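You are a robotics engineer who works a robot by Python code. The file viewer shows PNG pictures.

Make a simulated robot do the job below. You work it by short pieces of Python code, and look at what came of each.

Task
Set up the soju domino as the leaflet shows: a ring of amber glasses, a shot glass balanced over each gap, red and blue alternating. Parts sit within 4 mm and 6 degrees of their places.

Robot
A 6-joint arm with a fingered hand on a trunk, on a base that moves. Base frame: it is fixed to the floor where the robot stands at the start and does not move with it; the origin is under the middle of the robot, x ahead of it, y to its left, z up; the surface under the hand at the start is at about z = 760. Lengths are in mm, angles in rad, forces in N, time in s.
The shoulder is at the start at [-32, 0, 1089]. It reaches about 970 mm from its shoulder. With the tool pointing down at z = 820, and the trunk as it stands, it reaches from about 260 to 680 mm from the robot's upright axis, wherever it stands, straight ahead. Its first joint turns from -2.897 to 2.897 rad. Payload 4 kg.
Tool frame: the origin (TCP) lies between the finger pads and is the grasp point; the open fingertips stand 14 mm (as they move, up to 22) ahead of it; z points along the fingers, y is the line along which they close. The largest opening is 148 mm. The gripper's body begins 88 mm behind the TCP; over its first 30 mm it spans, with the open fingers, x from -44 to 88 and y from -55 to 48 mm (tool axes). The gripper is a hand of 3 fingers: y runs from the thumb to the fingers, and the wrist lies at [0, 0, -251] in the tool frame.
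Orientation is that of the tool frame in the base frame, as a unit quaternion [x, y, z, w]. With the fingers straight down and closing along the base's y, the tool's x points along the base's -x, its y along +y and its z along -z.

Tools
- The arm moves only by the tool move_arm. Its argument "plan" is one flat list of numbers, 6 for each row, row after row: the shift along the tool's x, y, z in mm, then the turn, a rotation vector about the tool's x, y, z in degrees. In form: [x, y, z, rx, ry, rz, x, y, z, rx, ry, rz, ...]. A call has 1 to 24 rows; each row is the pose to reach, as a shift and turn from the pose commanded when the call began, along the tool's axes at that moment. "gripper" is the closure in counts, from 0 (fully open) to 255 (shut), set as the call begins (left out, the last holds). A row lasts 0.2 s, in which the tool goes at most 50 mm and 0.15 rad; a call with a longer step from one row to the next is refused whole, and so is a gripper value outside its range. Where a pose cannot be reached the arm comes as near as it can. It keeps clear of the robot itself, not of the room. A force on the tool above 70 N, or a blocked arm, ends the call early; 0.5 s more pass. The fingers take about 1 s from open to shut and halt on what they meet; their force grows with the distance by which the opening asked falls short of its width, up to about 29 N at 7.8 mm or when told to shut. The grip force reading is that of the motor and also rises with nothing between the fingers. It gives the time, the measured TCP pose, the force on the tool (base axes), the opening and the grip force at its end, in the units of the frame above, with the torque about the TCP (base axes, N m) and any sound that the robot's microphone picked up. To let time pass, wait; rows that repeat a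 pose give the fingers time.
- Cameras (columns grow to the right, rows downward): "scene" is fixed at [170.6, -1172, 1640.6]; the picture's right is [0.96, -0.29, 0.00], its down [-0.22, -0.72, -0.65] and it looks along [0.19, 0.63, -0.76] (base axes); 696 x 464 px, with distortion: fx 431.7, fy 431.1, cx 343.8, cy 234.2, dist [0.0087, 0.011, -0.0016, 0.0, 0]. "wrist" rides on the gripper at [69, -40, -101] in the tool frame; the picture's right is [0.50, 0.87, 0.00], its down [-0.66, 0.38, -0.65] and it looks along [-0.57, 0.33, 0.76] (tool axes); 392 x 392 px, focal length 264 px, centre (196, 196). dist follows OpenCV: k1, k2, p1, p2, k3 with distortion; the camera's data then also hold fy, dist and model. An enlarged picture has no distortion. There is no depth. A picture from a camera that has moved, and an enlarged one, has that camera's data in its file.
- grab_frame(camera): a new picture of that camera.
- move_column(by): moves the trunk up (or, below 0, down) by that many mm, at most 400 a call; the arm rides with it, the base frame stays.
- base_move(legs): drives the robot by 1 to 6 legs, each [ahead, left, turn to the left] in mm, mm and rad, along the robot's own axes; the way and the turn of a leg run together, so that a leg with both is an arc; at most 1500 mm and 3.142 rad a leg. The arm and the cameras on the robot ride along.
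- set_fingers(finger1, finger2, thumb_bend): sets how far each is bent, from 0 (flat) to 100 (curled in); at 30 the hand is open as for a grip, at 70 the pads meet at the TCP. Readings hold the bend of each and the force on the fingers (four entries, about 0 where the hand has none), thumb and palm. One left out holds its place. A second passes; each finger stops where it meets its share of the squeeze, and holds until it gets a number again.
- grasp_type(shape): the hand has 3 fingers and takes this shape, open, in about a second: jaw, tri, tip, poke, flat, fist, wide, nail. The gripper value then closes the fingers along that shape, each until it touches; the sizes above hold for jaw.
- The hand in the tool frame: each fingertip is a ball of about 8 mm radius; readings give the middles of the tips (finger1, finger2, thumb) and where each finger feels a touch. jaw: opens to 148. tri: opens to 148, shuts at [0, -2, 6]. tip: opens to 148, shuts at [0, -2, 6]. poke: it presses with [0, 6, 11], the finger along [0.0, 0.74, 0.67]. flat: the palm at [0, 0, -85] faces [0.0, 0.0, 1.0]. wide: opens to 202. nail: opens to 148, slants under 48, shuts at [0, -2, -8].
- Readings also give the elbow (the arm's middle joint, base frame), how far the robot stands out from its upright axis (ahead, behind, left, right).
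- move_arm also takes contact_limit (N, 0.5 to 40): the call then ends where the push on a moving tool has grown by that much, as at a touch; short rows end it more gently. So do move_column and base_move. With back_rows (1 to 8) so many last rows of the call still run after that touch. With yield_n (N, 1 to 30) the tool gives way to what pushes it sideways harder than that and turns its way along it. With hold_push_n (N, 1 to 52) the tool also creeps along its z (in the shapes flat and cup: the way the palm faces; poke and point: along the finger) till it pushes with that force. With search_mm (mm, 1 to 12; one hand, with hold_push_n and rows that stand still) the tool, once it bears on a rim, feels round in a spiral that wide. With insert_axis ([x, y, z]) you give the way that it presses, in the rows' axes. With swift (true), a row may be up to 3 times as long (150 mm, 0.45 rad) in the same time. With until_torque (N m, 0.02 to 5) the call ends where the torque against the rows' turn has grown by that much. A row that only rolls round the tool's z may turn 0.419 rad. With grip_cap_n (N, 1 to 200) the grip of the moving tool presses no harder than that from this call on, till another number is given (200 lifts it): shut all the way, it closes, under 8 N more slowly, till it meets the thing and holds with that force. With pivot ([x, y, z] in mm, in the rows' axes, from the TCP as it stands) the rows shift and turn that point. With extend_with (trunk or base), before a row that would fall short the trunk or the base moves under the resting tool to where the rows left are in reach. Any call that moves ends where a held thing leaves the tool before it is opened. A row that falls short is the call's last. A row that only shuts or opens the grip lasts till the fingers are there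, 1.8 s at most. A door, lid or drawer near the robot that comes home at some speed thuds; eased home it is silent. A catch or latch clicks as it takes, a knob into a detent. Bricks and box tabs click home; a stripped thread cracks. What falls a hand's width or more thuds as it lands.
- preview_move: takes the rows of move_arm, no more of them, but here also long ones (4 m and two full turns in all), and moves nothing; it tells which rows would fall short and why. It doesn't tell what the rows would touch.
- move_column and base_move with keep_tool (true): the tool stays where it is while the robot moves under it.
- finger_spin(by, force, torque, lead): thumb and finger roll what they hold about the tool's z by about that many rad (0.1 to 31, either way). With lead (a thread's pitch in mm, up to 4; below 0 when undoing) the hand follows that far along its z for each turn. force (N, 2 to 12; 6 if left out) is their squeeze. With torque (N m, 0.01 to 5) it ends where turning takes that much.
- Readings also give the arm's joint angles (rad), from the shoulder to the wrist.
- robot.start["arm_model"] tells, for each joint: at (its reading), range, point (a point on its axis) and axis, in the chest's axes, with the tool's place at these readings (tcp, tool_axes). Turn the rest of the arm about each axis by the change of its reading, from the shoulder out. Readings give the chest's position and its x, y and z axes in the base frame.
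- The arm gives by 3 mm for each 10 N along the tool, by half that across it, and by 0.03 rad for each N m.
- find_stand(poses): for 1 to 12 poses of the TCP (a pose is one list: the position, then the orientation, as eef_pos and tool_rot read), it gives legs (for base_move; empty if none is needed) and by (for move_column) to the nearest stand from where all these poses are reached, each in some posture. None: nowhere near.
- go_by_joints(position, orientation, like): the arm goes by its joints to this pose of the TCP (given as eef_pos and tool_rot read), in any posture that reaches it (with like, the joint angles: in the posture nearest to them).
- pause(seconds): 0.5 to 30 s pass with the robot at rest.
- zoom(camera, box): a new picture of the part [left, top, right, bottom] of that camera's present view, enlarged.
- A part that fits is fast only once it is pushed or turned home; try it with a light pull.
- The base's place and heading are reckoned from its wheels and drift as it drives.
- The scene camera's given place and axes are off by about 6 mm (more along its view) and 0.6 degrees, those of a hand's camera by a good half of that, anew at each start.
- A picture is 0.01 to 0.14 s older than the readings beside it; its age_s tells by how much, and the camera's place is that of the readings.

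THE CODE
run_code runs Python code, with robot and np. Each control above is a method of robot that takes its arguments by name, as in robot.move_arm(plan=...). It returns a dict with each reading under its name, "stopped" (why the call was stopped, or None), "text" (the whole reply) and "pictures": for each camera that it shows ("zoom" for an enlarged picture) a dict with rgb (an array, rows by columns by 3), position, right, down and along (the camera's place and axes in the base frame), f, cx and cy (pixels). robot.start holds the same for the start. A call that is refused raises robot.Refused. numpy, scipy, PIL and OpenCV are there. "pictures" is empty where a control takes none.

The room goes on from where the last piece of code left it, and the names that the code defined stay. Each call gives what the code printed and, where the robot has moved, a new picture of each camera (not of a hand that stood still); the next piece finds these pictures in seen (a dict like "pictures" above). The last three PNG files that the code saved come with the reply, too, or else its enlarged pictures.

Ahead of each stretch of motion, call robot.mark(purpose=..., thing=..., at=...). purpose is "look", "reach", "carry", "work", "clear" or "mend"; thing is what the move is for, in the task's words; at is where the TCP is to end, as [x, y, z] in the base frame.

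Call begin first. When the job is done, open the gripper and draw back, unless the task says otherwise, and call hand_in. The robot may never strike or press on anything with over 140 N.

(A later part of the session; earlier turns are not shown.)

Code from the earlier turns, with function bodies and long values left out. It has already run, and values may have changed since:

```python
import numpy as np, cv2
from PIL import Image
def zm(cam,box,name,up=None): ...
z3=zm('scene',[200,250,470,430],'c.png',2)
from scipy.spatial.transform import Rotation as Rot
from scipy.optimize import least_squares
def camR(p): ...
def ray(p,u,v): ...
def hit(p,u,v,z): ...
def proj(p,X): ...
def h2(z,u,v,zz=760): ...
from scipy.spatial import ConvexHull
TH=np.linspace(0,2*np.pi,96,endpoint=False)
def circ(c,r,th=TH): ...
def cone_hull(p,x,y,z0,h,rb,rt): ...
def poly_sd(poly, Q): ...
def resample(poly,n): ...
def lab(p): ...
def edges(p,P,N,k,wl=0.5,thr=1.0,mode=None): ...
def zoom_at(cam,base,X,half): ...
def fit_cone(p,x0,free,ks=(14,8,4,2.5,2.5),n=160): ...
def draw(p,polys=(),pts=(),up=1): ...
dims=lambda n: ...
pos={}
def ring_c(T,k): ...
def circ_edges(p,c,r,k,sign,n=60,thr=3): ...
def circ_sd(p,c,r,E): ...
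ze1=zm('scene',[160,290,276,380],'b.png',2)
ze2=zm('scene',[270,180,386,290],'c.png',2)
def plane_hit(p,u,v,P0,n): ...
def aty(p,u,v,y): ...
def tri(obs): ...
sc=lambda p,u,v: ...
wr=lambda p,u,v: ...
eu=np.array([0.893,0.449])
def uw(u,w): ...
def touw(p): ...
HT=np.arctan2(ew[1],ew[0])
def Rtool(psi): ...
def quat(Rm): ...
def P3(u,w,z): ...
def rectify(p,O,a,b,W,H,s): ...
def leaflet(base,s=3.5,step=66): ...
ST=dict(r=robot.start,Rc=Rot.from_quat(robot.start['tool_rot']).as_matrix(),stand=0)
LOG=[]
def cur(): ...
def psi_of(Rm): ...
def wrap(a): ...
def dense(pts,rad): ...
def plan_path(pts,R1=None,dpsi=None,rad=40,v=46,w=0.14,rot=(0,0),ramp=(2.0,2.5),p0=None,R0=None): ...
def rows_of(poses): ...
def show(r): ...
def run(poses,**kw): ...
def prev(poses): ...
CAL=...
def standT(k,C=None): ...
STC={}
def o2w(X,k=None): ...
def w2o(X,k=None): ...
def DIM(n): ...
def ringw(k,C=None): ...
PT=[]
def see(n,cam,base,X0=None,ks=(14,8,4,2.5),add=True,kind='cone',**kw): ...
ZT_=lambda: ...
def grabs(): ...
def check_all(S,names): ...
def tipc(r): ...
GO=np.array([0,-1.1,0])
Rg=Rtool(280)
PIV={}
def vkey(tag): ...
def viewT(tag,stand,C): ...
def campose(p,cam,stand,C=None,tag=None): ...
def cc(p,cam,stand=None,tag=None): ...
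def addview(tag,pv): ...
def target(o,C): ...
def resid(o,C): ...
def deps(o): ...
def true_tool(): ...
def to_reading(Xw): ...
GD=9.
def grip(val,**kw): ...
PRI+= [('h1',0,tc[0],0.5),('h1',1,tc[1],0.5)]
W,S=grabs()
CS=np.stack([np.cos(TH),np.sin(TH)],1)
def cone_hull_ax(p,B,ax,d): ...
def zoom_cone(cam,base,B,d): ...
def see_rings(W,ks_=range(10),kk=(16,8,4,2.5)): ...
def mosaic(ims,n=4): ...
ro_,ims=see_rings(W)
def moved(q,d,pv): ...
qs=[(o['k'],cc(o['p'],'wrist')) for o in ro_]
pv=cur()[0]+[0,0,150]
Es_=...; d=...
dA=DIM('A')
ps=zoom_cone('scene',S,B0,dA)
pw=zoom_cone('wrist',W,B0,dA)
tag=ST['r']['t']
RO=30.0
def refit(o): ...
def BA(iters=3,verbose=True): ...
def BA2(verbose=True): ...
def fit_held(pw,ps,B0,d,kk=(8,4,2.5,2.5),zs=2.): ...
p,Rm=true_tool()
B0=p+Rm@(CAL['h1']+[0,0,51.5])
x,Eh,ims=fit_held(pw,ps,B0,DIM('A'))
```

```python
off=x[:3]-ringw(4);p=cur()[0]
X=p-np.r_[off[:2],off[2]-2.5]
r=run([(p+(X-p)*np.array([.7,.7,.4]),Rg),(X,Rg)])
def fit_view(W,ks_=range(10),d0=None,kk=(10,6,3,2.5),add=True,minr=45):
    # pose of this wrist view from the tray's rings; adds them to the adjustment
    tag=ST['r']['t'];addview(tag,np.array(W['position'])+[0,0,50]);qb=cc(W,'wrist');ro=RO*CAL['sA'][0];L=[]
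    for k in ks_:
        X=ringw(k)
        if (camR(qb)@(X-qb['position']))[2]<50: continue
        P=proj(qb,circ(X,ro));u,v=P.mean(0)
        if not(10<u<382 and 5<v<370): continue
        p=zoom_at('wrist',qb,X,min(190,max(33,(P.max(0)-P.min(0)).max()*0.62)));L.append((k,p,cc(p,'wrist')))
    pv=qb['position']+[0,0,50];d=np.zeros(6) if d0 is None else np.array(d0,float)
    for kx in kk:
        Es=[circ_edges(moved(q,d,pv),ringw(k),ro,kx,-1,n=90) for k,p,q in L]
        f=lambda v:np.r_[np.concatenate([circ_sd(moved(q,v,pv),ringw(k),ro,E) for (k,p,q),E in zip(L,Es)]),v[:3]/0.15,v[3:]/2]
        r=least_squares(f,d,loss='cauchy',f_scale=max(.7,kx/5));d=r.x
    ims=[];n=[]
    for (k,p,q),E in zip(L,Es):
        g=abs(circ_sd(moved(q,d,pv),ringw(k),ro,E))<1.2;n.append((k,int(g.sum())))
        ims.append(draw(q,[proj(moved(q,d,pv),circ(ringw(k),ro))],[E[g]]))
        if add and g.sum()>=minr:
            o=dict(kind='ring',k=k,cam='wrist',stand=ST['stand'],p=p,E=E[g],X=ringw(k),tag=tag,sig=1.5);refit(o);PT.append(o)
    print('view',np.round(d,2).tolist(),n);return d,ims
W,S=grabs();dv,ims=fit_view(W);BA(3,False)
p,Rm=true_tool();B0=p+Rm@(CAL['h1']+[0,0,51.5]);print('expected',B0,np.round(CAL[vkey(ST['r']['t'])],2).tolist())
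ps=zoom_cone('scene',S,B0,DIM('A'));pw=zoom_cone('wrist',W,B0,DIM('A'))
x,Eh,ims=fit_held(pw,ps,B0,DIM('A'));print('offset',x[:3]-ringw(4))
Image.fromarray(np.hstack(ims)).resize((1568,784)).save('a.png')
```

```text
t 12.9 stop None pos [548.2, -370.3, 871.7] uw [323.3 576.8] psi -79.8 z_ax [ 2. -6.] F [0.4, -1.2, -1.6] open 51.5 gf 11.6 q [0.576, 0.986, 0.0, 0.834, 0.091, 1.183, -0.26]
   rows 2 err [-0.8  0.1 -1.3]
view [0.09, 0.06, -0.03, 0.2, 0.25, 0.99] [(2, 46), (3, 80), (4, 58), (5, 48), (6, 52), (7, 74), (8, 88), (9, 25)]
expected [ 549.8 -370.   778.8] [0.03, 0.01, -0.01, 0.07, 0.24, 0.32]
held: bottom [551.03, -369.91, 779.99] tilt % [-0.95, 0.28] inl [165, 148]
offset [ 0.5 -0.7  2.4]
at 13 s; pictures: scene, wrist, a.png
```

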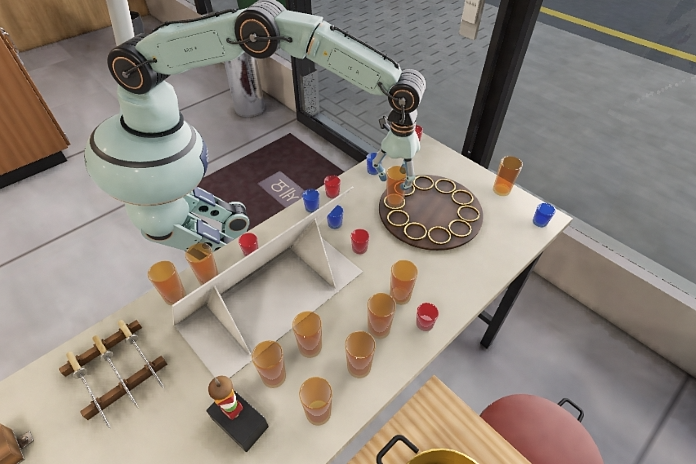

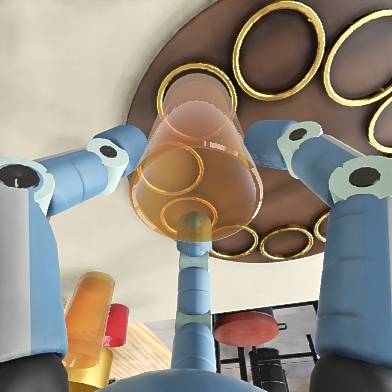

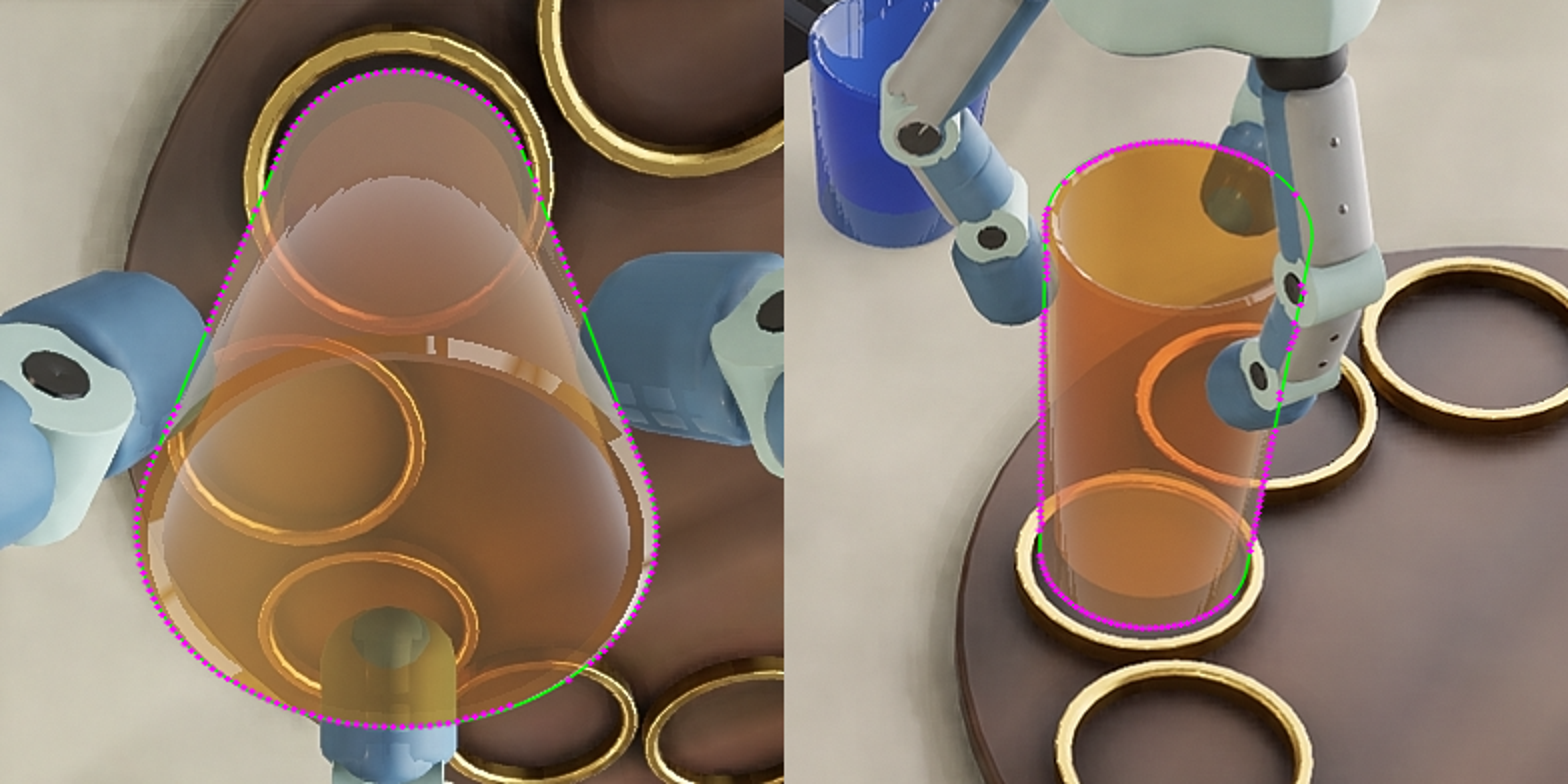

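```python
off=x[:3]-ringw(4);p=cur()[0];z_start=p[2]
ps_=[(p+np.r_[-off[:2],-dz],Rg) for dz in (2.5,5,7,8.5,10,11.5)]
r=run(ps_,contact_limit=3);print(r['text'][:400])
W,S=grabs()
B0=np.r_[ringw(4)[:2],ringw(4)[2]-5.5]
dv,_=fit_view(W);BA(3,False)
ps=zoom_cone('scene',S,B0,DIM('A'));pw=zoom_cone('wrist',W,B0,DIM('A'))
x,Eh,ims=fit_held(pw,ps,B0,DIM('A'));print('offset',x[:3]-ringw(4),'above table',x[2]-ZT_())
Image.fromarray(np.hstack(ims)).resize((1568,784)).save('a.png')
```

```text
t 14.6 stop stopped in row 6: the force on the tool changed by as much as was asked; the commanded pose now lies on the row's line, as far along as the tool got pos [547.8, -370.2, 865.0] uw [323.  576.6] psi -79.8 z_ax [ 2. -6.] F [-1.0, 0.0, 0.5] open 52.3 gf 12.1 q [0.576, 0.991, 0.0, 0.841, 0.091, 1.169, -0.26]
   rows 6 err [ 0.1 -0.6  4.8]
t: 14.6
eef_pos: [547.8, -370.2, 865.0]
tool_rot: [0.818, 0.575, -0.001, 0.003]
force: [-1.0, 0.0, 0.5]
wrist_torque: [-0.03, 0.01, -0.03]
gripper_width: 52.3
grasp_force: 12.1
shape: jaw
bend: [55.0, 56.0, 56.0]
finger forces: [10.9, 10.9, 0.0, 0.1, 12.4, 0.0]
fingertips: [[31.0, 18.1, 5.0], [-30.2, 16.1, 6.1], [-0.1, -32.0, 6.3]]
touch: [[25.9, 14.2, 5.6], [-24.5, 14.2, 5.0], [0.2, -26.2, 5.1]]

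view [0.14, -0.08, 0.04, -0.45, 0.26, 0.38] [(2, 45), (3, 86), (4, 59), (5, 50), (6, 54), (7, 81), (8, 89), (9, 20)]
held: bottom [550.23, -368.77, 773.45] tilt % [-0.55, -1.67] inl [144, 124]
offset [-0.3  0.6 -4.2] above table 12.520563147481539
at 15 s; pictures: scene, wrist, a.png
```

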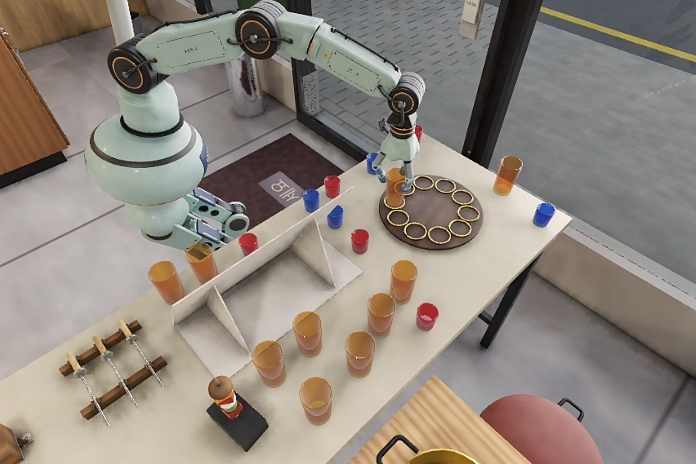

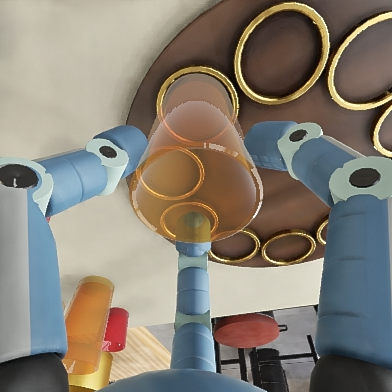

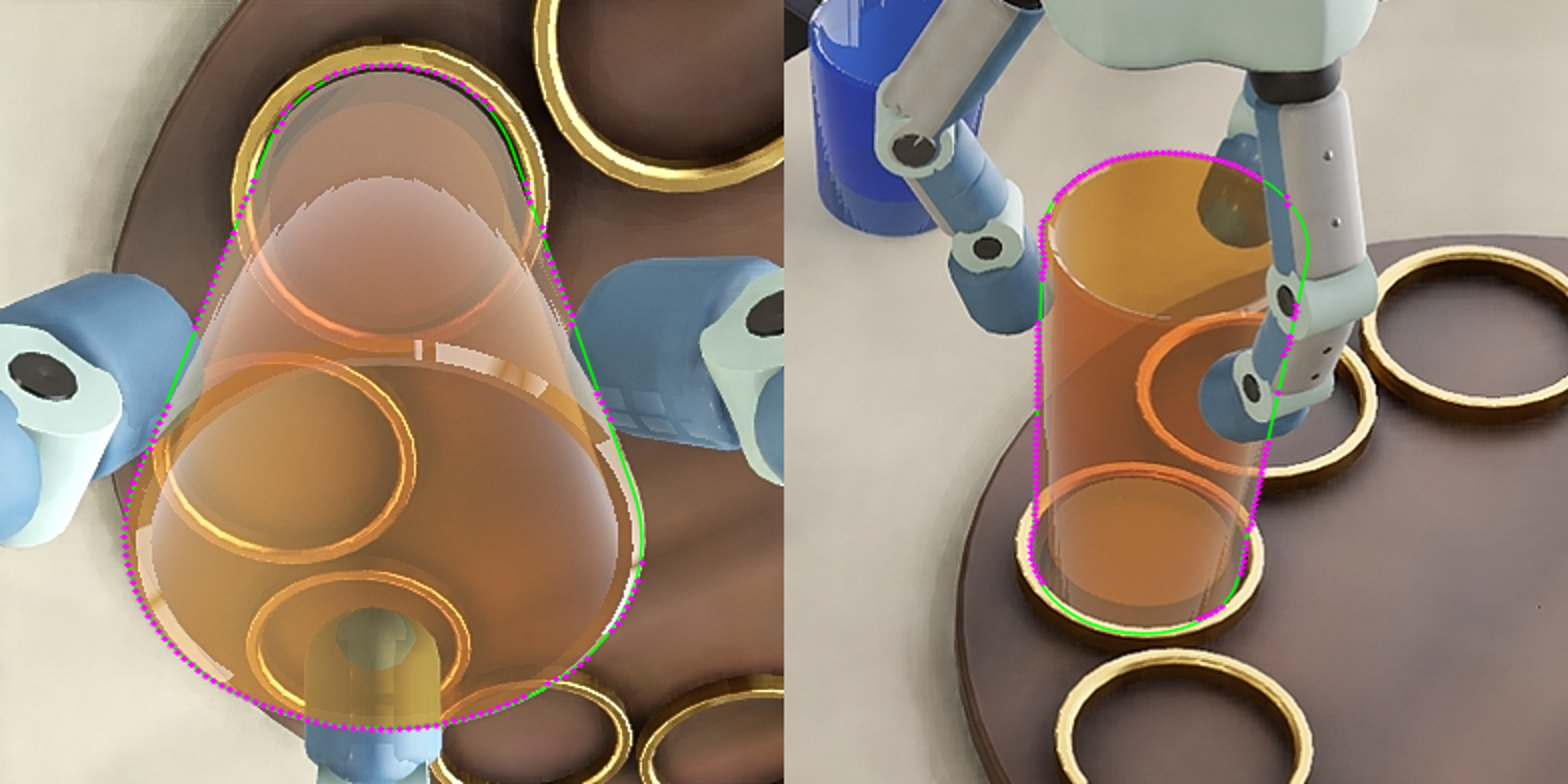

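```python
def cnt(mm): return int(round(255*(1-mm/148)))
ST['Rc']=Rg
p=cur()[0]
robot.mark(purpose='clear',thing='amber glass',at=[float(p[0]),float(p[1]),float(p[2]+75)])
r=grip(cnt(74))
p=cur()[0]
r=run(plan_path([p+[0,0,75]],Rg,v=36,ramp=(2,1.5)))
W,S=grabs()
dv,ims=fit_view(W)
CAL['Ap4']=ringw(4)[:2].copy()
FLOOR=lambda: ringw(0)[2]-5.0
def see_placed(k,cam,base,nm='A',X0=None,kk=(6,4,2.5,2.5)):
    d=DIM(nm);X0=np.r_[ringw(k)[:2],FLOOR()] if X0 is None else X0
    p=zoom_cone(cam,base,X0,d);q=cc(p,cam);x,E,res=fit_cone(q,[*X0,*d],[0,1],ks=kk);g=abs(res)<1
    print('placed',k,cam,np.round(x[:2]-X0[:2],2).tolist(),g.sum());im=draw(q,[cone_hull(q,*x)],[E[g]])
    return im[34:426,152:544] if cam=='scene' else im
del CAL['Ap4']
Image.fromarray(np.hstack([see_placed(4,'scene',S),see_placed(4,'wrist',W)])).resize((1568,784)).save('a.png')
```

```text
t 15.8 stop None pos [547.8, -370.1, 865.0] uw [323.  576.5] psi -79.8 z_ax [ 2. -6.] F [0.2, 0.0, 0.0] open 73.9 gf 0.0 q [0.576, 0.991, 0.0, 0.843, 0.091, 1.169, -0.26]
   tips [[38.8, 23.4, 6.3], [-38.1, 21.6, 6.7], [-0.1, -44.7, 5.4]] (array([ 0.9, -0.1,  6.1]), np.float64(44.611739224588185)) [0.1, 0.1, 0.0, 0.0, 0.1, 0.0]
t 17.0 stop None pos [547.9, -368.5, 941.1] uw [323.8 575.1] psi -79.8 z_ax [ 2. -6.] F [0.2, 0.4, -0.7] open 73.7 gf 0.1 q [0.583, 0.906, 0.0, 0.796, 0.089, 1.3, -0.255]
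   rows 4 err [0.1 1.6 1.1]
view [0.02, 0.01, 0.12, 0.17, -0.89, 0.38] [(0, 36), (1, 62), (2, 81), (3, 69), (4, 70), (5, 60), (6, 85), (7, 90), (8, 90), (9, 51)]
placed 4 scene [-0.39, -0.33] 125
placed 4 wrist [-0.8, 0.11] 95
at 17 s; pictures: scene, wrist, a.png
```

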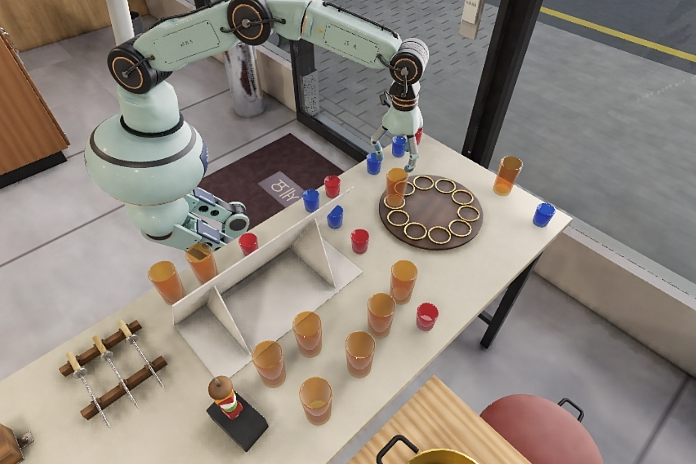

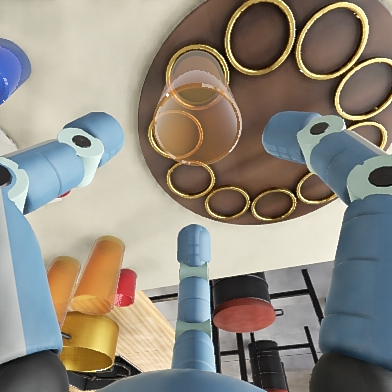

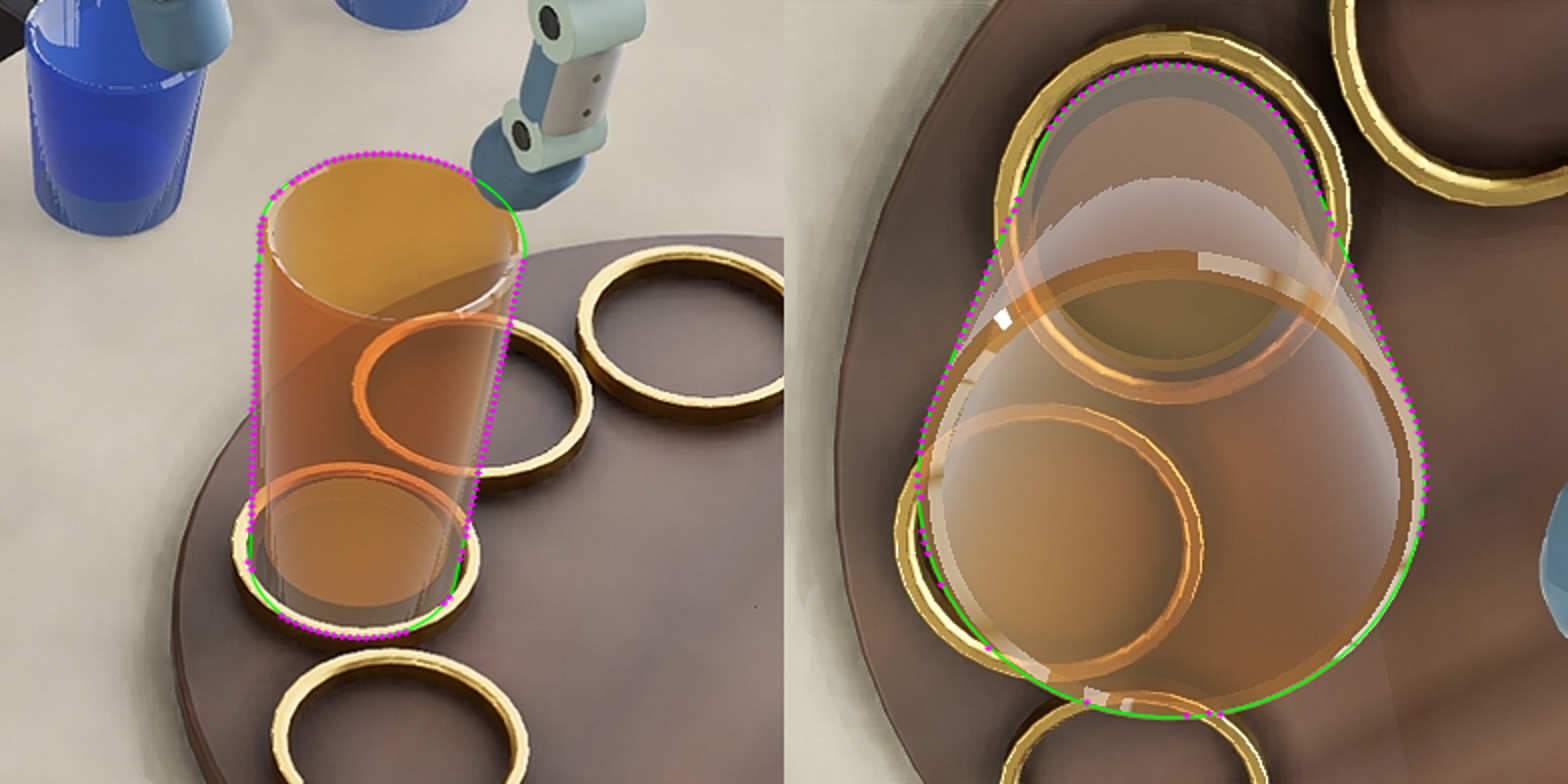

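```python
SD=BA2()
def twist_to(u,w,head):
    x0,y0,h0=ST['r']['robot x, y, heading'];tw=w2o(np.r_[uw(u,w),0])[:2]
    dh=head-np.radians(CAL['st%d'%ST['stand']][2] if ST['stand'] else 0)-h0
    d=Rot.from_euler('z',-h0-dh/2).apply(np.r_[tw-[x0,y0],0])[:2]
    if abs(dh)>1e-4: d*=(dh/2)/np.sin(dh/2)
    return [float(d[0]),float(d[1]),float(dh)]
leg=twist_to(10,255,HT);print(leg)
robot.mark(purpose='reach',thing='amber glasses behind the leaflet',at=[*map(float,CAL['A5']),855.])
r=robot.base_move(legs=[leg],keep_tool=True);ST['r']=r;print(r['text'])
print(touw(np.array(r['robot x, y, heading'])))
```

```text
scene [0.063, -0.339, -0.199, -4.736, -3.155, -0.869] +- [0.05, 0.11, 0.1, 2.31, 1.97, 2.62]
wrist [-0.042, -0.134, 0.017, 1.644, -0.879, -0.035] +- [0.06, 0.11, 0.11, 0.53, 1.7, 1.95]
zt [760.982] +- [2.6]
sA [1.002] +- [0.0]
sS [1.003] +- [0.0]
tray [640.361, -420.261, 6.403, 16.622, 103.349] +- [0.8, 0.8, 0.13, 0.68, 0.2]
rms [0.26, 0.49, 0.26] []
[236.4007521786087, -128.24408785253956, -1.10391158506088]
t: 26.3
eef_pos: [545.0, -377.6, 940.2]
tool_rot: [0.825, 0.566, 0.0, 0.003]
force: [0.5, 1.1, 0.7]
wrist_torque: [0.01, 0.05, -0.03]
gripper_width: 73.7
grasp_force: 0.1
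shape: jaw
bend: [50.0, 50.0, 50.0]
finger forces: [0.1, 0.1, 0.0, 0.1, 0.0, 0.0]
fingertips: [[38.8, 23.4, 6.3], [-38.1, 21.6, 6.7], [-0.1, -44.7, 5.4]]
joint angles: [-0.752, 0.332, 0.0, 1.909, -0.161, 0.782, 0.101]
elbow: [283.3, -299.0, 1408.4]
trunk travel left (down, up): [-241.0, 76.0]
robot x, y, heading: [125.0, -225.7, -1.124]
stands out: [397.0, 296.0, 386.0, 260.0]
chest position: [100.0, -166.0, 1094.2]
chest axes: [[0.4268, -0.89, -0.1602], [0.9017, 0.4324, -0.0002], [0.0694, -0.1444, 0.9871]]
[ 10.3 257.7]
at 26 s; pictures: scene, wrist
```

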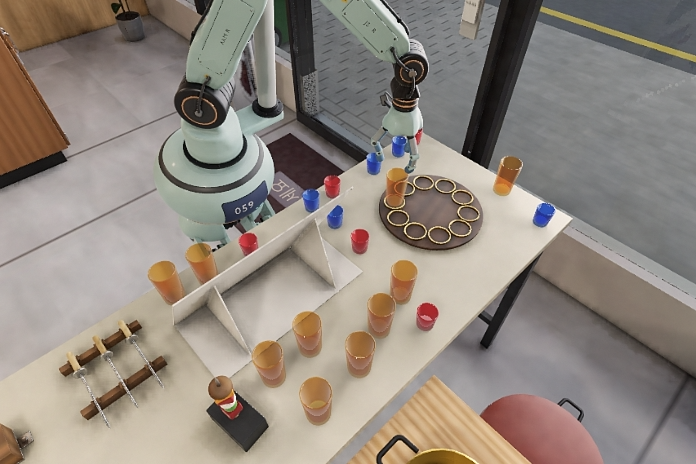

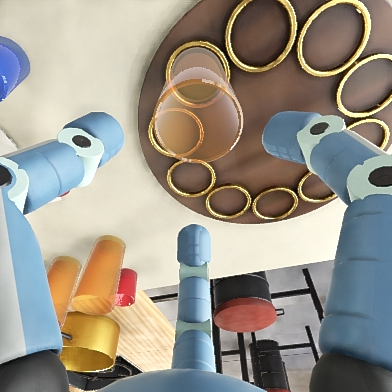

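```python
def new_stand(r,guess=(0,0,0)):
    k=ST['stand']+1;ST['stand']=k;STC[k]=np.array(r['eef_pos'][:2],float);CAL['st%d'%k]=np.array(guess,float)
    PRI.extend([('st%d'%k,0,guess[0],15),('st%d'%k,1,guess[1],15),('st%d'%k,2,guess[2],2)]);ST['Rc']=Rot.from_quat(r['tool_rot']).as_matrix()
new_stand(r,(2.9,8.5,1.0))
W,S=grabs()
def locate(W,kk=(30,20,12,6,3,2.5)):
    qb=cc(W,'wrist');ro=RO*CAL['sA'][0];pv=o2w(cur()[0]);d=np.zeros(3)
    z=robot.zoom(camera='wrist',box=[100,0,392,292])['pictures']['zoom'];q=cc(z,'wrist')
    D=lambda v:np.array([0,0,v[2],v[0],v[1],0])
    for kx in (8,5,3,2):
        Es=[circ_edges(moved(q,D(d),pv),ringw(k),ro,kx,-1,n=60) for k in range(10)]
        r=least_squares(lambda v:np.concatenate([circ_sd(moved(q,D(v),pv),ringw(k),ro,E) for k,E in enumerate(Es) if len(E)]),d,loss='cauchy',f_scale=max(.5,kx/5));d=r.x
    print('locate',d,(abs(r.fun)<1).sum());CAL['st%d'%ST['stand']]+=d
    return draw(q,[proj(moved(q,D(d),pv),circ(ringw(k),ro)) for k in range(10)],up=2)
Image.fromarray(locate(W)).save('a.png')
dv,ims=fit_view(W)
ims=[see(n,'wrist',W)[1] for n in ('A5',)]
SD=BA2()
zb=zm('scene',[130,60,330,290],'b.png',2)
print('base true',touw(o2w(np.r_[ST['r']['robot x, y, heading'][:2],0])))
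```

```text
locate [-0.  -1.2  0.1] 455
view [0.04, 0.04, -0.07, -0.04, 0.25, 0.12] [(0, 40), (1, 58), (2, 70), (3, 65), (4, 73), (5, 55), (6, 82), (7, 90), (8, 90), (9, 47)]
A5 wrist fit [ 456.  -661.   762.6] d [0.4 0.  1.6] inl 140
scene [0.064, -0.297, -0.158, -5.682, -3.114, -0.538] +- [0.05, 0.09, 0.08, 2.02, 1.95, 2.58]
wrist [-0.027, -0.156, 0.066, 1.684, -0.814, 0.089] +- [0.06, 0.1, 0.1, 0.52, 1.7, 1.95]
zt [761.29] +- [2.57]
sA [1.001] +- [0.0]
sS [1.002] +- [0.0]
tray [640.341, -420.347, 6.349, 16.101, 103.342] +- [0.8, 0.79, 0.12, 0.34, 0.19]
st1 [2.404, 7.166, 1.079] +- [1.24, 1.21, 0.17]
rms [0.24, 0.46, 0.27] []
base true [  9.6 258.2]
at 26 s; pictures: a.png, b.png
```

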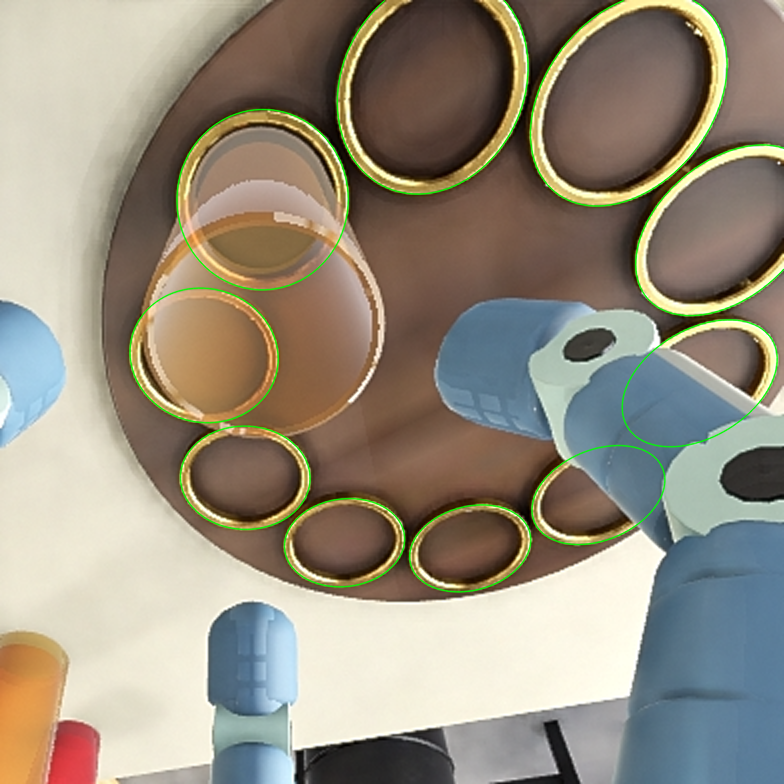

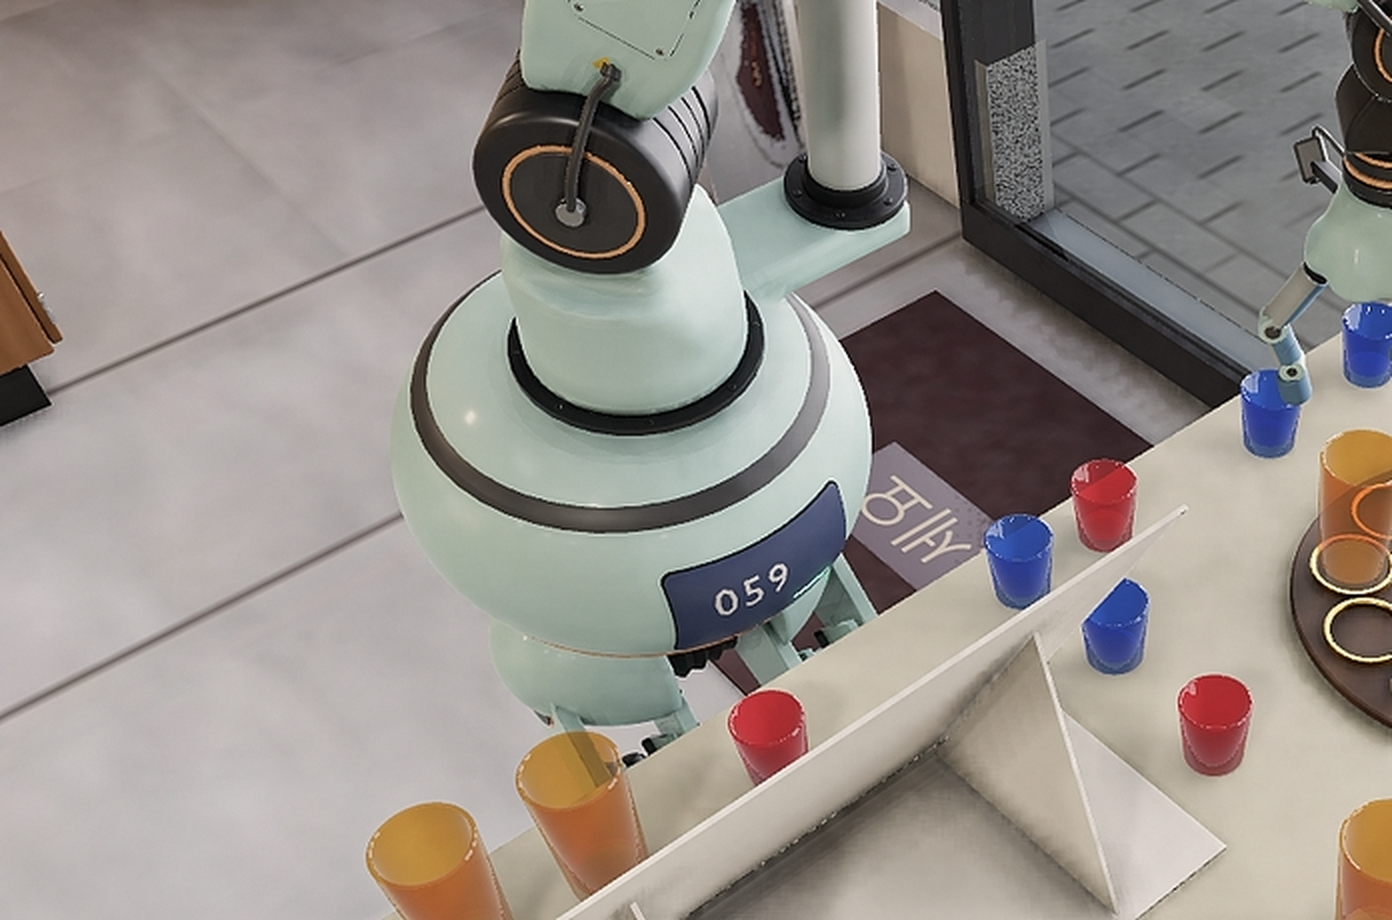

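```python
Sq=cc(S,'scene');z3c=cc(z3,'scene')
base=hit(z3c,196/2,800/2,ZT_()+28);print('skewer base',touw(base))
for zz in (900,930,960,990): print(zz,touw(hit(z3c,85/2,650/2,zz)),touw(hit(z3c,108/2,700/2,zz)))
e1c,e2c=cc(ze1,'scene'),cc(ze2,'scene')
FL=h2(e1c,250,365,ZT_()+3);BR=h2(e2c,985,770,ZT_()+3);nl=np.r_[eu,0]
TL=plane_hit(e1c,228/2,157/2,FL,nl);TR=plane_hit(e2c,902/2,55/2,BR,nl);print(touw(FL),touw(BR),touw(TL),TL[2],touw(TR),TR[2])
where={n:np.r_[CAL[n],ZT_()] for n in pos if n!='A2'};where['A2']=np.r_[ringw(4)[:2],FLOOR()]
def Rw(): return standT(ST['stand'])[0]@ST['Rc']
def pw_(): return true_tool()[0]
def path(pts,R1=None,**kw): return plan_path(pts,R1,p0=pw_(),R0=Rw(),**kw)
def rows_of(poses):
    p0=pw_();Rc=Rw();out=[];prev=np.zeros(3)
    for p,Rm in poses:
        rv=Rot.from_matrix(Rc.T@Rm).as_rotvec();a=np.linalg.norm(rv)
        if a>1e-6:
            alt=rv*(a-2*np.pi)/a
            if np.linalg.norm(alt-prev)<np.linalg.norm(rv-prev): rv=alt
        prev=rv;out+=[*(Rc.T@(p-p0)),*np.degrees(rv)]
    return [round(float(x),3) for x in out]
def show(r):
    p,Rm=true_tool()
    print(' t',r['t'],'pos',p,'uw',touw(p),'psi %.1f'%psi_of(Rm),'tilt',np.round(Rm[:2,2]*1000),'F',r['force'],'open',r['gripper_width'],'gf',r['grasp_force'],'q',r['joint angles'],'STOP '+r['stopped'][:90] if r['stopped'] else '')
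    for l in r['text'].split('\n'):
        if any(s in l.lower() for s in ('sound','heard','click','thud','short','microph','clink')): print('   !!',l)
def run(poses,**kw):
    assert len(poses)<=24,len(poses)
    r=robot.move_arm(plan=rows_of(poses),**kw);ST['r']=r;ST['Rc']=standT(ST['stand'])[0].T@poses[-1][1];LOG.append((poses,kw,r));show(r)
    e=pw_()-poses[-1][0];print('   rows',len(poses),'err',e);ST['err']=e
    return r
def hand_spheres(opening,held=None):
    rho=opening/2+8;S_=[]
    for a in (30,150,270):
        c,s=np.cos(np.radians(a)),np.sin(np.radians(a))
        J=np.array([(rho,6,8.5),(rho+5,-17,11),(min(rho+24,0.55*rho+42),-47,13),(42,-88,13)])
        for i in range(3):
            for t in np.linspace(0,1,5): r_,z_,R_=J[i]*(1-t)+J[i+1]*t;S_.append((r_*c,r_*s,z_,R_))
    S_+=[(0,0,-115,50),(69,-40,-104,24),(45,-26,-125,22),(0,0,-160,38),(0,0,-200,48),(0,0,-251,58)]
    if held is not None:
        d=DIM(held)
        for t in (0,.33,.66,1):
            for a in np.linspace(0,2*np.pi,12,endpoint=False):
                r_=d[1]+(d[2]-d[1])*t;S_.append((r_*np.cos(a),r_*np.sin(a),d[0]*(1-t)-GD,0))
    return np.array(S_)
def dist_cone(P,B,d):
    z=P[:,2]-B[2];r=np.hypot(*(P[:,:2]-B[:2]).T);dr=r-(d[1]+(d[2]-d[1])*np.clip(z/d[0],0,1));dz=np.maximum(z-d[0],-z)
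    return np.where((dr>0)|(dz>0),np.hypot(np.maximum(dr,0),np.maximum(dz,0)),np.maximum(dr,dz))
def dist_easel(P):
    O=np.array([TL[0],TL[1],TL[2]]);a=np.r_[eu,0];b=np.r_[FL-TL];Lb=np.linalg.norm(b);b=b/Lb;Q=P-O
    La=(TR-TL)@a;C=np.clip(Q@a,0,La)[:,None]*a+np.clip(Q@b,0,Lb)[:,None]*b
    return np.linalg.norm(Q-C,axis=1)-3
def clearance(poses,opening,held=None,skip=(),p0=None,R0=None):
    Hs=hand_spheres(opening,held);seq=[(pw_() if p0 is None else p0,Rw() if R0 is None else R0)]+list(poses);best={}
    for (pa,Ra),(pb,Rb) in zip(seq[:-1],seq[1:]):
        for t in (0,.25,.5,.75,1):
            P=Hs[:,:3]@(Ra*(1-t)+Rb*t).T+pa*(1-t)+pb*t
            D={n:(dist_cone(P,B,DIM(n))-Hs[:,3]).min() for n,B in where.items() if n not in skip and n!=held}
            D['easel']=(dist_easel(P)-Hs[:,3]).min();D['skewer']=(dist_cone(P,SK,[215,30,30])-Hs[:,3]).min()
            for n,v in D.items(): best[n]=min(best.get(n,1e9),v)
    L=sorted(best.items(),key=lambda x:x[1])[:4];print('   clearance',[(n,round(float(v),1)) for n,v in L]);return L[0][1]
SK=np.r_[base[:2],ZT_()]
def hoverpt(n,Rg,up=24): return np.r_[where[n][:2],where[n][2]+DIM(n)[0]+up]-Rg@GO
Rg=Rtool(258);p=pw_();Xh=hoverpt('A3',Rg)
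pl=path([P3(140,520,965),P3(-60,515,965),[Xh[0],Xh[1],950],Xh],Rg,rad=[80,80,40],rot=(1,40))
prev(pl);clearance(pl,76)
for n,psi in (('A3',258),('A4',294),('A10',222),('A9',162)):
    Rg=Rtool(psi);X=hoverpt(n,Rg,-9);print(n,robot.find_stand(poses=[[*w2o(X)]+quat(standT(1)[0].T@Rg),[*w2o(X+[0,0,125])]+quat(standT(1)[0].T@Rg)])['text'].replace('\n',' '))
```

```text
skewer base [-326.   758.3]
900 [-331.6  735.5] [-335.4  756.1]
930 [-333.4  751. ] [-337.1  770.7]
960 [-335.3  766.4] [-338.7  785.3]
990 [-337.1  781.9] [-340.4  799.9]
[-325.7  497.9] [ 92.1 685. ] [-325.7  655.1] 1038.0347650245462 [ 92.1 644.1] 1027.043471299142
preview 16 : every row is in reach
fingertips at the last pose, as now bent (base frame): [[59.0, -465.0, 882.0], [5.0, -521.0, 882.0], [-17.0, -447.0, 882.0]]
   clearance [('A3', 14.9), ('easel', 28.4), ('A4', 40.2), ('A2', 51.4)]
A3 legs: [] by: 0.0
A4 legs: [] by: 0.0
A10 legs: [[0.0, -150.0, 0.0]] by: 0.0
A9 legs: [[0.0, -75.0, 0.0]] by: 0.0
at 26 s; pictures: scene, wrist
```

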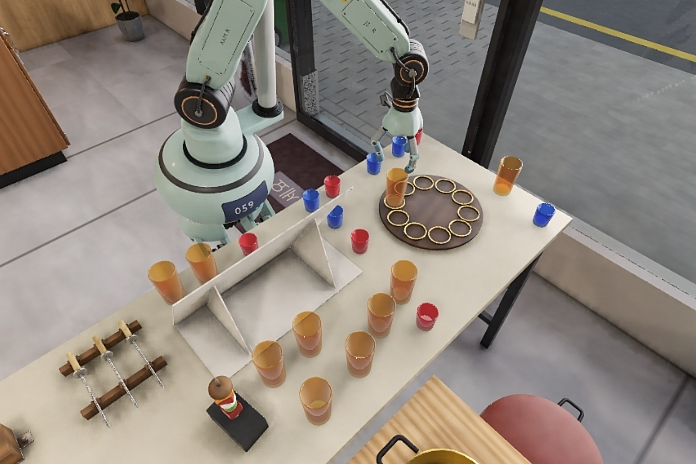

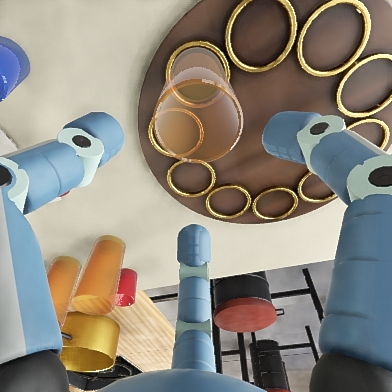

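```python
for n,psi in (('A9',162),('A10',222),('A8',198),('A7',234)):
    Rg=Rtool(psi);X=hoverpt(n,Rg,-9)
    poses=[(np.array(P3(200,790,985)),Rtool((psi+281)/2)),(X+[0,0,125],Rg),(X,Rg)]
    print(n,robot.preview_move(plan=rows_of(poses))['text'])
    for dz in (0,125): print('   ',dz,robot.find_stand(poses=[[*w2o(X+[0,0,dz])]+quat(standT(1)[0].T@Rg)])['text'].replace('\n',' '))
```

```text
A9 every row is in reach
fingertips at the last pose, as now bent (base frame): [[126.0, -817.0, 849.0], [76.0, -758.0, 849.0], [152.0, -743.0, 849.0]]
    0 legs: [] by: 0.0
    125 legs: [[0.0, -75.0, 0.0]] by: 0.0
A10 every row is in reach
fingertips at the last pose, as now bent (base frame): [[231.0, -888.0, 849.0], [154.0, -902.0, 849.0], [180.0, -828.0, 849.0]]
    0 legs: [[0.0, -150.0, 0.0]] by: 0.0
    125 legs: [[0.0, -150.0, 0.0]] by: 0.0
A8 every row is in reach
fingertips at the last pose, as now bent (base frame): [[241.0, -763.0, 849.0], [165.0, -745.0, 849.0], [218.0, -688.0, 849.0]]
    0 legs: [] by: 0.0
    125 legs: [] by: 0.0
A7 every row is in reach
fingertips at the last pose, as now bent (base frame): [[341.0, -813.0, 849.0], [269.0, -843.0, 849.0], [279.0, -766.0, 849.0]]
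    0 legs: [] by: 0.0
    125 legs: [] by: 0.0
at 26 s; pictures: scene, wrist
```

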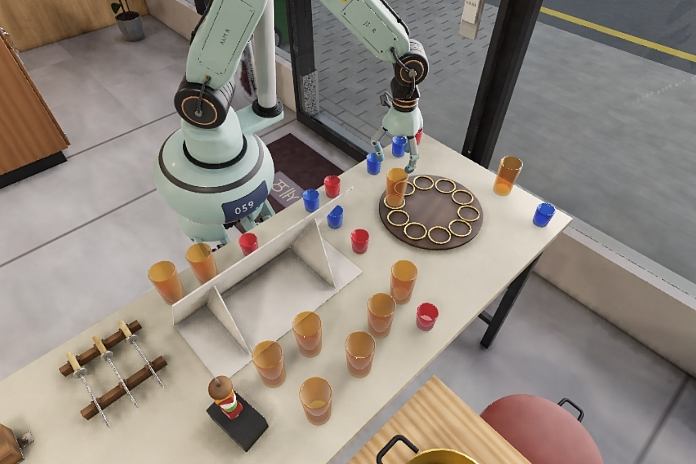

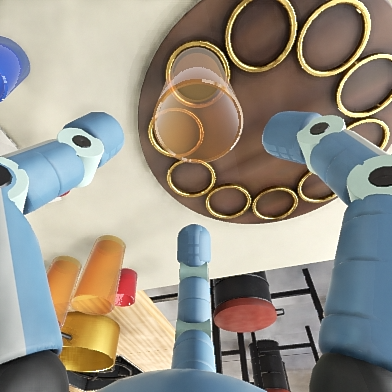

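```python
IMS=[]
def mark(purpose,thing,X): robot.mark(purpose=purpose,thing=thing,at=[round(float(v),1) for v in w2o(X)])
def thing(n): return {'A':'amber glass','R':'red shot glass','B':'blue shot glass'}[n[0]]
def quick_view(W,names):
    # solve only this view's pose error from the fitted cones
    tag=ST['r']['t'];k=vkey(tag);L=[o for o in PT if o['tag']==tag and o['cam']=='wrist']
    if not L: return
    def f(v):
        CAL[k][:]=v;return np.r_[np.concatenate([resid(o,CAL) for o in L]),v/np.array([.12,.12,.15,1.2,1.2,.8])]
    CAL[k][:]=least_squares(f,CAL[k].copy(),loss='soft_l1',f_scale=2.5).x
def measure_pick(n,extra=()):
    W,S=grabs();tag=ST['r']['t'];addview(tag,np.array(W['position'])+[0,0,50]);d=DIM(n);X0=where[n]
    p,Rm=cur();print('   mount',Rm.T@(np.array(W['position'])-p))
    ps=zoom_cone('scene',S,X0,d);q=cc(ps,'scene');xs,E,res=fit_cone(q,[*X0,*d],[0,1],ks=(5,3,2.5));gs=abs(res)<1
    ims=draw(q,[cone_hull(q,*xs)],[E[gs]])[34:426,152:544]
    pw=zoom_cone('wrist',W,X0,d);q=cc(pw,'wrist');x,E,res=fit_cone(q,[*X0,*d],[0,1],ks=(20,12,8,4,2.5))
    x,E,res=fit_cone(q,x,[0,1,2],ks=(3,2.5));g=abs(res)<1
    IMS.extend([draw(q,[cone_hull(q,*x)],[E[g]]),ims])
    print('  ',n,'scene d',xs[:2]-X0[:2],gs.sum(),'wrist d',x[:3]-X0,g.sum())
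    ok=g.sum()>=95 and np.abs(x[:3]-X0).max()<5 and (gs.sum()<50 or np.abs(xs[:2]-X0[:2]).max()<1.2)
    if not ok: return False
    if n in CAL:
        o=dict(kind='cone',name=n,cam='wrist',stand=ST['stand'],p=pw,E=E[g],X=x[:3]+[0,0,d[0]/2],tag=tag);refit(o);PT.append(o)
        for m in extra: see(m,'wrist',W)
        quick_view(W,[n]);refit(o);X=o['X']-[0,0,d[0]/2]
    else: X=x[:3]
    ST['pick']=X;print('   view',np.round(CAL[vkey(tag)],2).tolist(),'glass',X,'hand off',(pw_()+Rw()@GO-X)[:2]);return True
GO=np.array([0.2,-0.3,0])
def grip(val,**kw):
    A,t=viewT(ST['r']['t'],ST['stand'],CAL);ko=vkey(ST['r']['t'])
    r=robot.move_arm(plan=[0]*6,gripper=val,**kw);ST['r']=r
    if ko in CAL:
        addview(r['t'],PIV[ko]);CAL[vkey(r['t'])][:]=CAL[ko]
    show(r);c,rad=tipc(r);print('   tips centre',c,'r %.1f'%rad,r['finger forces']);return r
def pick(n,cap=12):
    Rg=Rw();d=DIM(n);X=np.r_[ST['pick'][:2],ST['pick'][2]+d[0]-GD]-Rg@GO
    pl=path([X+[0,0,14],X],Rg,rad=12,v=20,ramp=(1,1.5))
    c=clearance(pl,ST['r']['gripper_width'],skip=[n]);assert c>2
    r=run(pl);assert not r['stopped']
    r=grip(255,grip_cap_n=cap);c,rad=tipc(r)
    ST['hold']=np.r_[c[:2],d[0]-GD];ST['held']=n
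    assert abs(rad-(d[2]+4.5))<2.5 and min(np.array(r['finger forces'])[[0,1,4]])>2,'grip odd'
def flush(n=4):
    global IMS
    if IMS: Image.fromarray(mosaic(IMS,min(n,len(IMS)))).save('a.png')
    IMS=[]
Rg=Rtool(258);Xh=hoverpt('A3',Rg)
pl=path([P3(140,520,965),P3(-60,515,965),[Xh[0],Xh[1],950],Xh],Rg,rad=[80,80,40],rot=(1,40))
mark('reach','amber glass',Xh-[0,0,33])
run(pl,gripper=cnt(77))
print(measure_pick('A3'));flush()
```

```text
t 29.9 pos [  20.9 -479.6  888. ] uw [-196.7  437.6] psi -101.9 tilt [-2. -1.] F [0.0, 0.7, -0.2] open 76.9 gf 0.0 q [0.801, 0.136, 0.0, 2.487, 0.281, 0.421, -1.428] 
   rows 16 err [ 1.4 -0.7 -0.1]
   mount [  68.2  -40.1 -100.4]
   A3 scene d [-0.  -0.1] 97 wrist d [-1.  -1.1 -0.9] 151
   view [0.02, -0.03, 0.01, 0.83, 0.91, 0.55] glass [  19.3 -478.6  761. ] hand off [2.4 0.4]
True
at 30 s; pictures: scene, wrist, a.png
```

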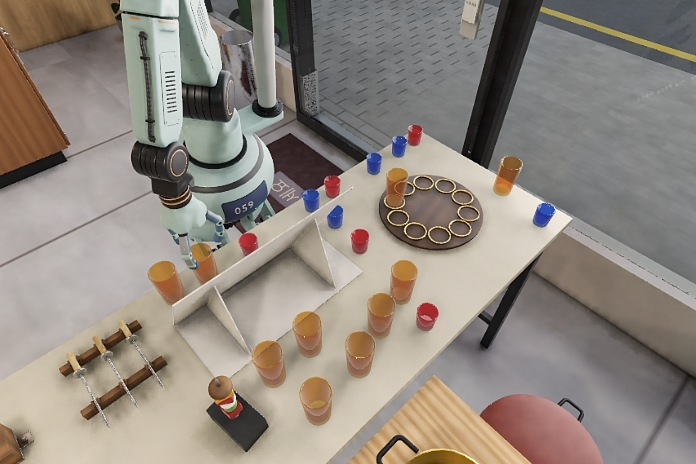

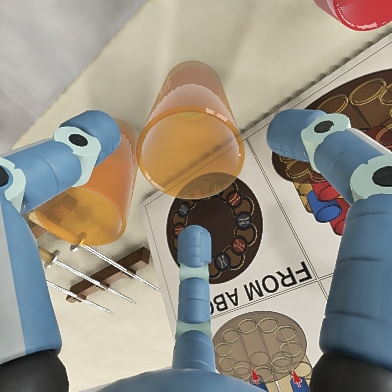

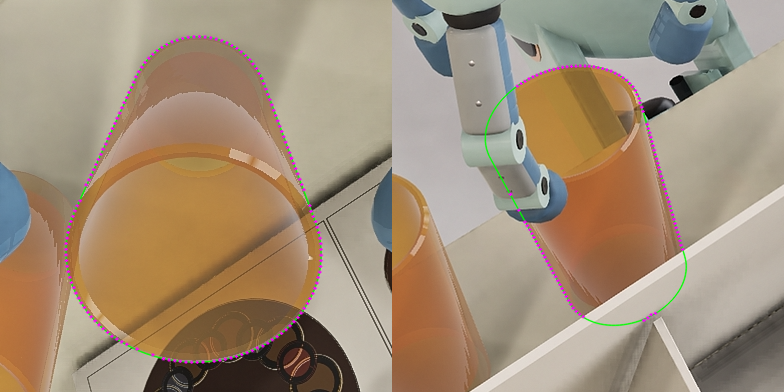

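```python
ZC=lambda: FLOOR()+DIM('A')[0]+18+DIM('A')[0]-GD
def place_hover(k,Rg,up=7): return ringw(k)+[0,0,up]-Rg@ST['hold']
def measure_place(k):
    W,S=grabs();dv,_=fit_view(W);quick_view(W,[]);tag=ST['r']['t']
    p,Rm=true_tool();B0=p+Rm@ST['hold'];d=DIM(ST['held'])
    ps=zoom_cone('scene',S,B0,d);pw=zoom_cone('wrist',W,B0,d)
    x,Eh,ims=fit_held(pw,ps,B0,d,zs=1.);IMS.extend(ims);off=x[:3]-ringw(k)
    print('   view',np.round(CAL[vkey(tag)],2).tolist(),'vs expected',x[:3]-B0,'OFFSET',off)
    ST['off']=off;ST['fit']=x
    return np.abs(x[:3]-B0).max()<3.5 and np.abs(off[:2]).max()<7 and off[2]>3.5 and np.abs(x[3:]).max()<3.5 and min(len(E) for E in Eh)>60
pick('A3');p=pw_();Rg=Rtool(258);Xh=place_hover(2,Rg);zc=ZC()
pl=path([[p[0],p[1],zc],P3(-60,508,zc),P3(140,515,zc),[Xh[0],Xh[1],zc],Xh],Rg,rad=[60,70,80,45],ramp=(2.5,3))
r=prev(pl);c=clearance(pl,58,held='A3');assert 'every row' in r['text'] and c>6
mark('carry','amber glass',Xh-[0,0,12]);run(pl)
print(measure_place(2));flush()
```

```text
clearance [('A4', 34.2), ('easel', 52.5), ('R4', 57.9), ('A9', 218.2)]
 t 31.0 pos [  17.  -480.2  854. ] uw [-200.5  436.5] psi -101.9 tilt [-2. -1.] F [-0.6, -0.3, 0.5] open 76.9 gf 0.1 q [0.796, 0.248, 0.0, 2.496, 0.382, 0.305, -1.529] 
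   rows 3 err [-2.4 -1.3 -0.8]
 t 32.6 pos [  16.7 -480.1  853.7] uw [-200.7  436.3] psi -101.9 tilt [-2. -1.] F [0.6, -0.2, 0.1] open 52.9 gf 12.0 q [0.798, 0.25, 0.0, 2.496, 0.384, 0.305, -1.532] 
   tips centre [1.8 1.1 5.9] r 34.1 [10.6, 10.1, 0.0, 0.0, 10.4, 0.1]
preview 22 : every row is in reach
fingertips at the last pose, as now bent (base frame): [[692.0, -318.0, 873.0], [650.0, -361.0, 873.0], [633.0, -305.0, 873.0]]
   clearance [('A2', 18.0), ('A4', 24.9), ('easel', 26.1), ('R4', 67.8)]
 t 37.4 pos [ 658.7 -316.7  882. ] uw [446.  578.6] psi -101.9 tilt [-2. -1.] F [-0.7, -0.7, -2.1] open 52.4 gf 12.5 q [-0.897, 0.642, 0.0, 1.571, -0.169, 0.838, 0.632] 
   rows 22 err [-0.4  3.   3.8]
view [-0.06, -0.02, -0.09, -1.08, -0.42, 0.58] [(0, 35), (1, 47), (2, 58), (3, 47), (4, 6), (5, 49), (6, 73), (7, 32), (8, 76), (9, 89)]
held: bottom [660.4, -318.65, 789.66] tilt % [0.38, -0.51] inl [173, 181]
   view [-0.06, 0.01, -0.1, -0.94, -0.56, 0.41] vs expected [ 0.9 -1.7  1. ] OFFSET [-0.8  0.5 12.3]
True
at 37 s; pictures: scene, wrist, a.png
```

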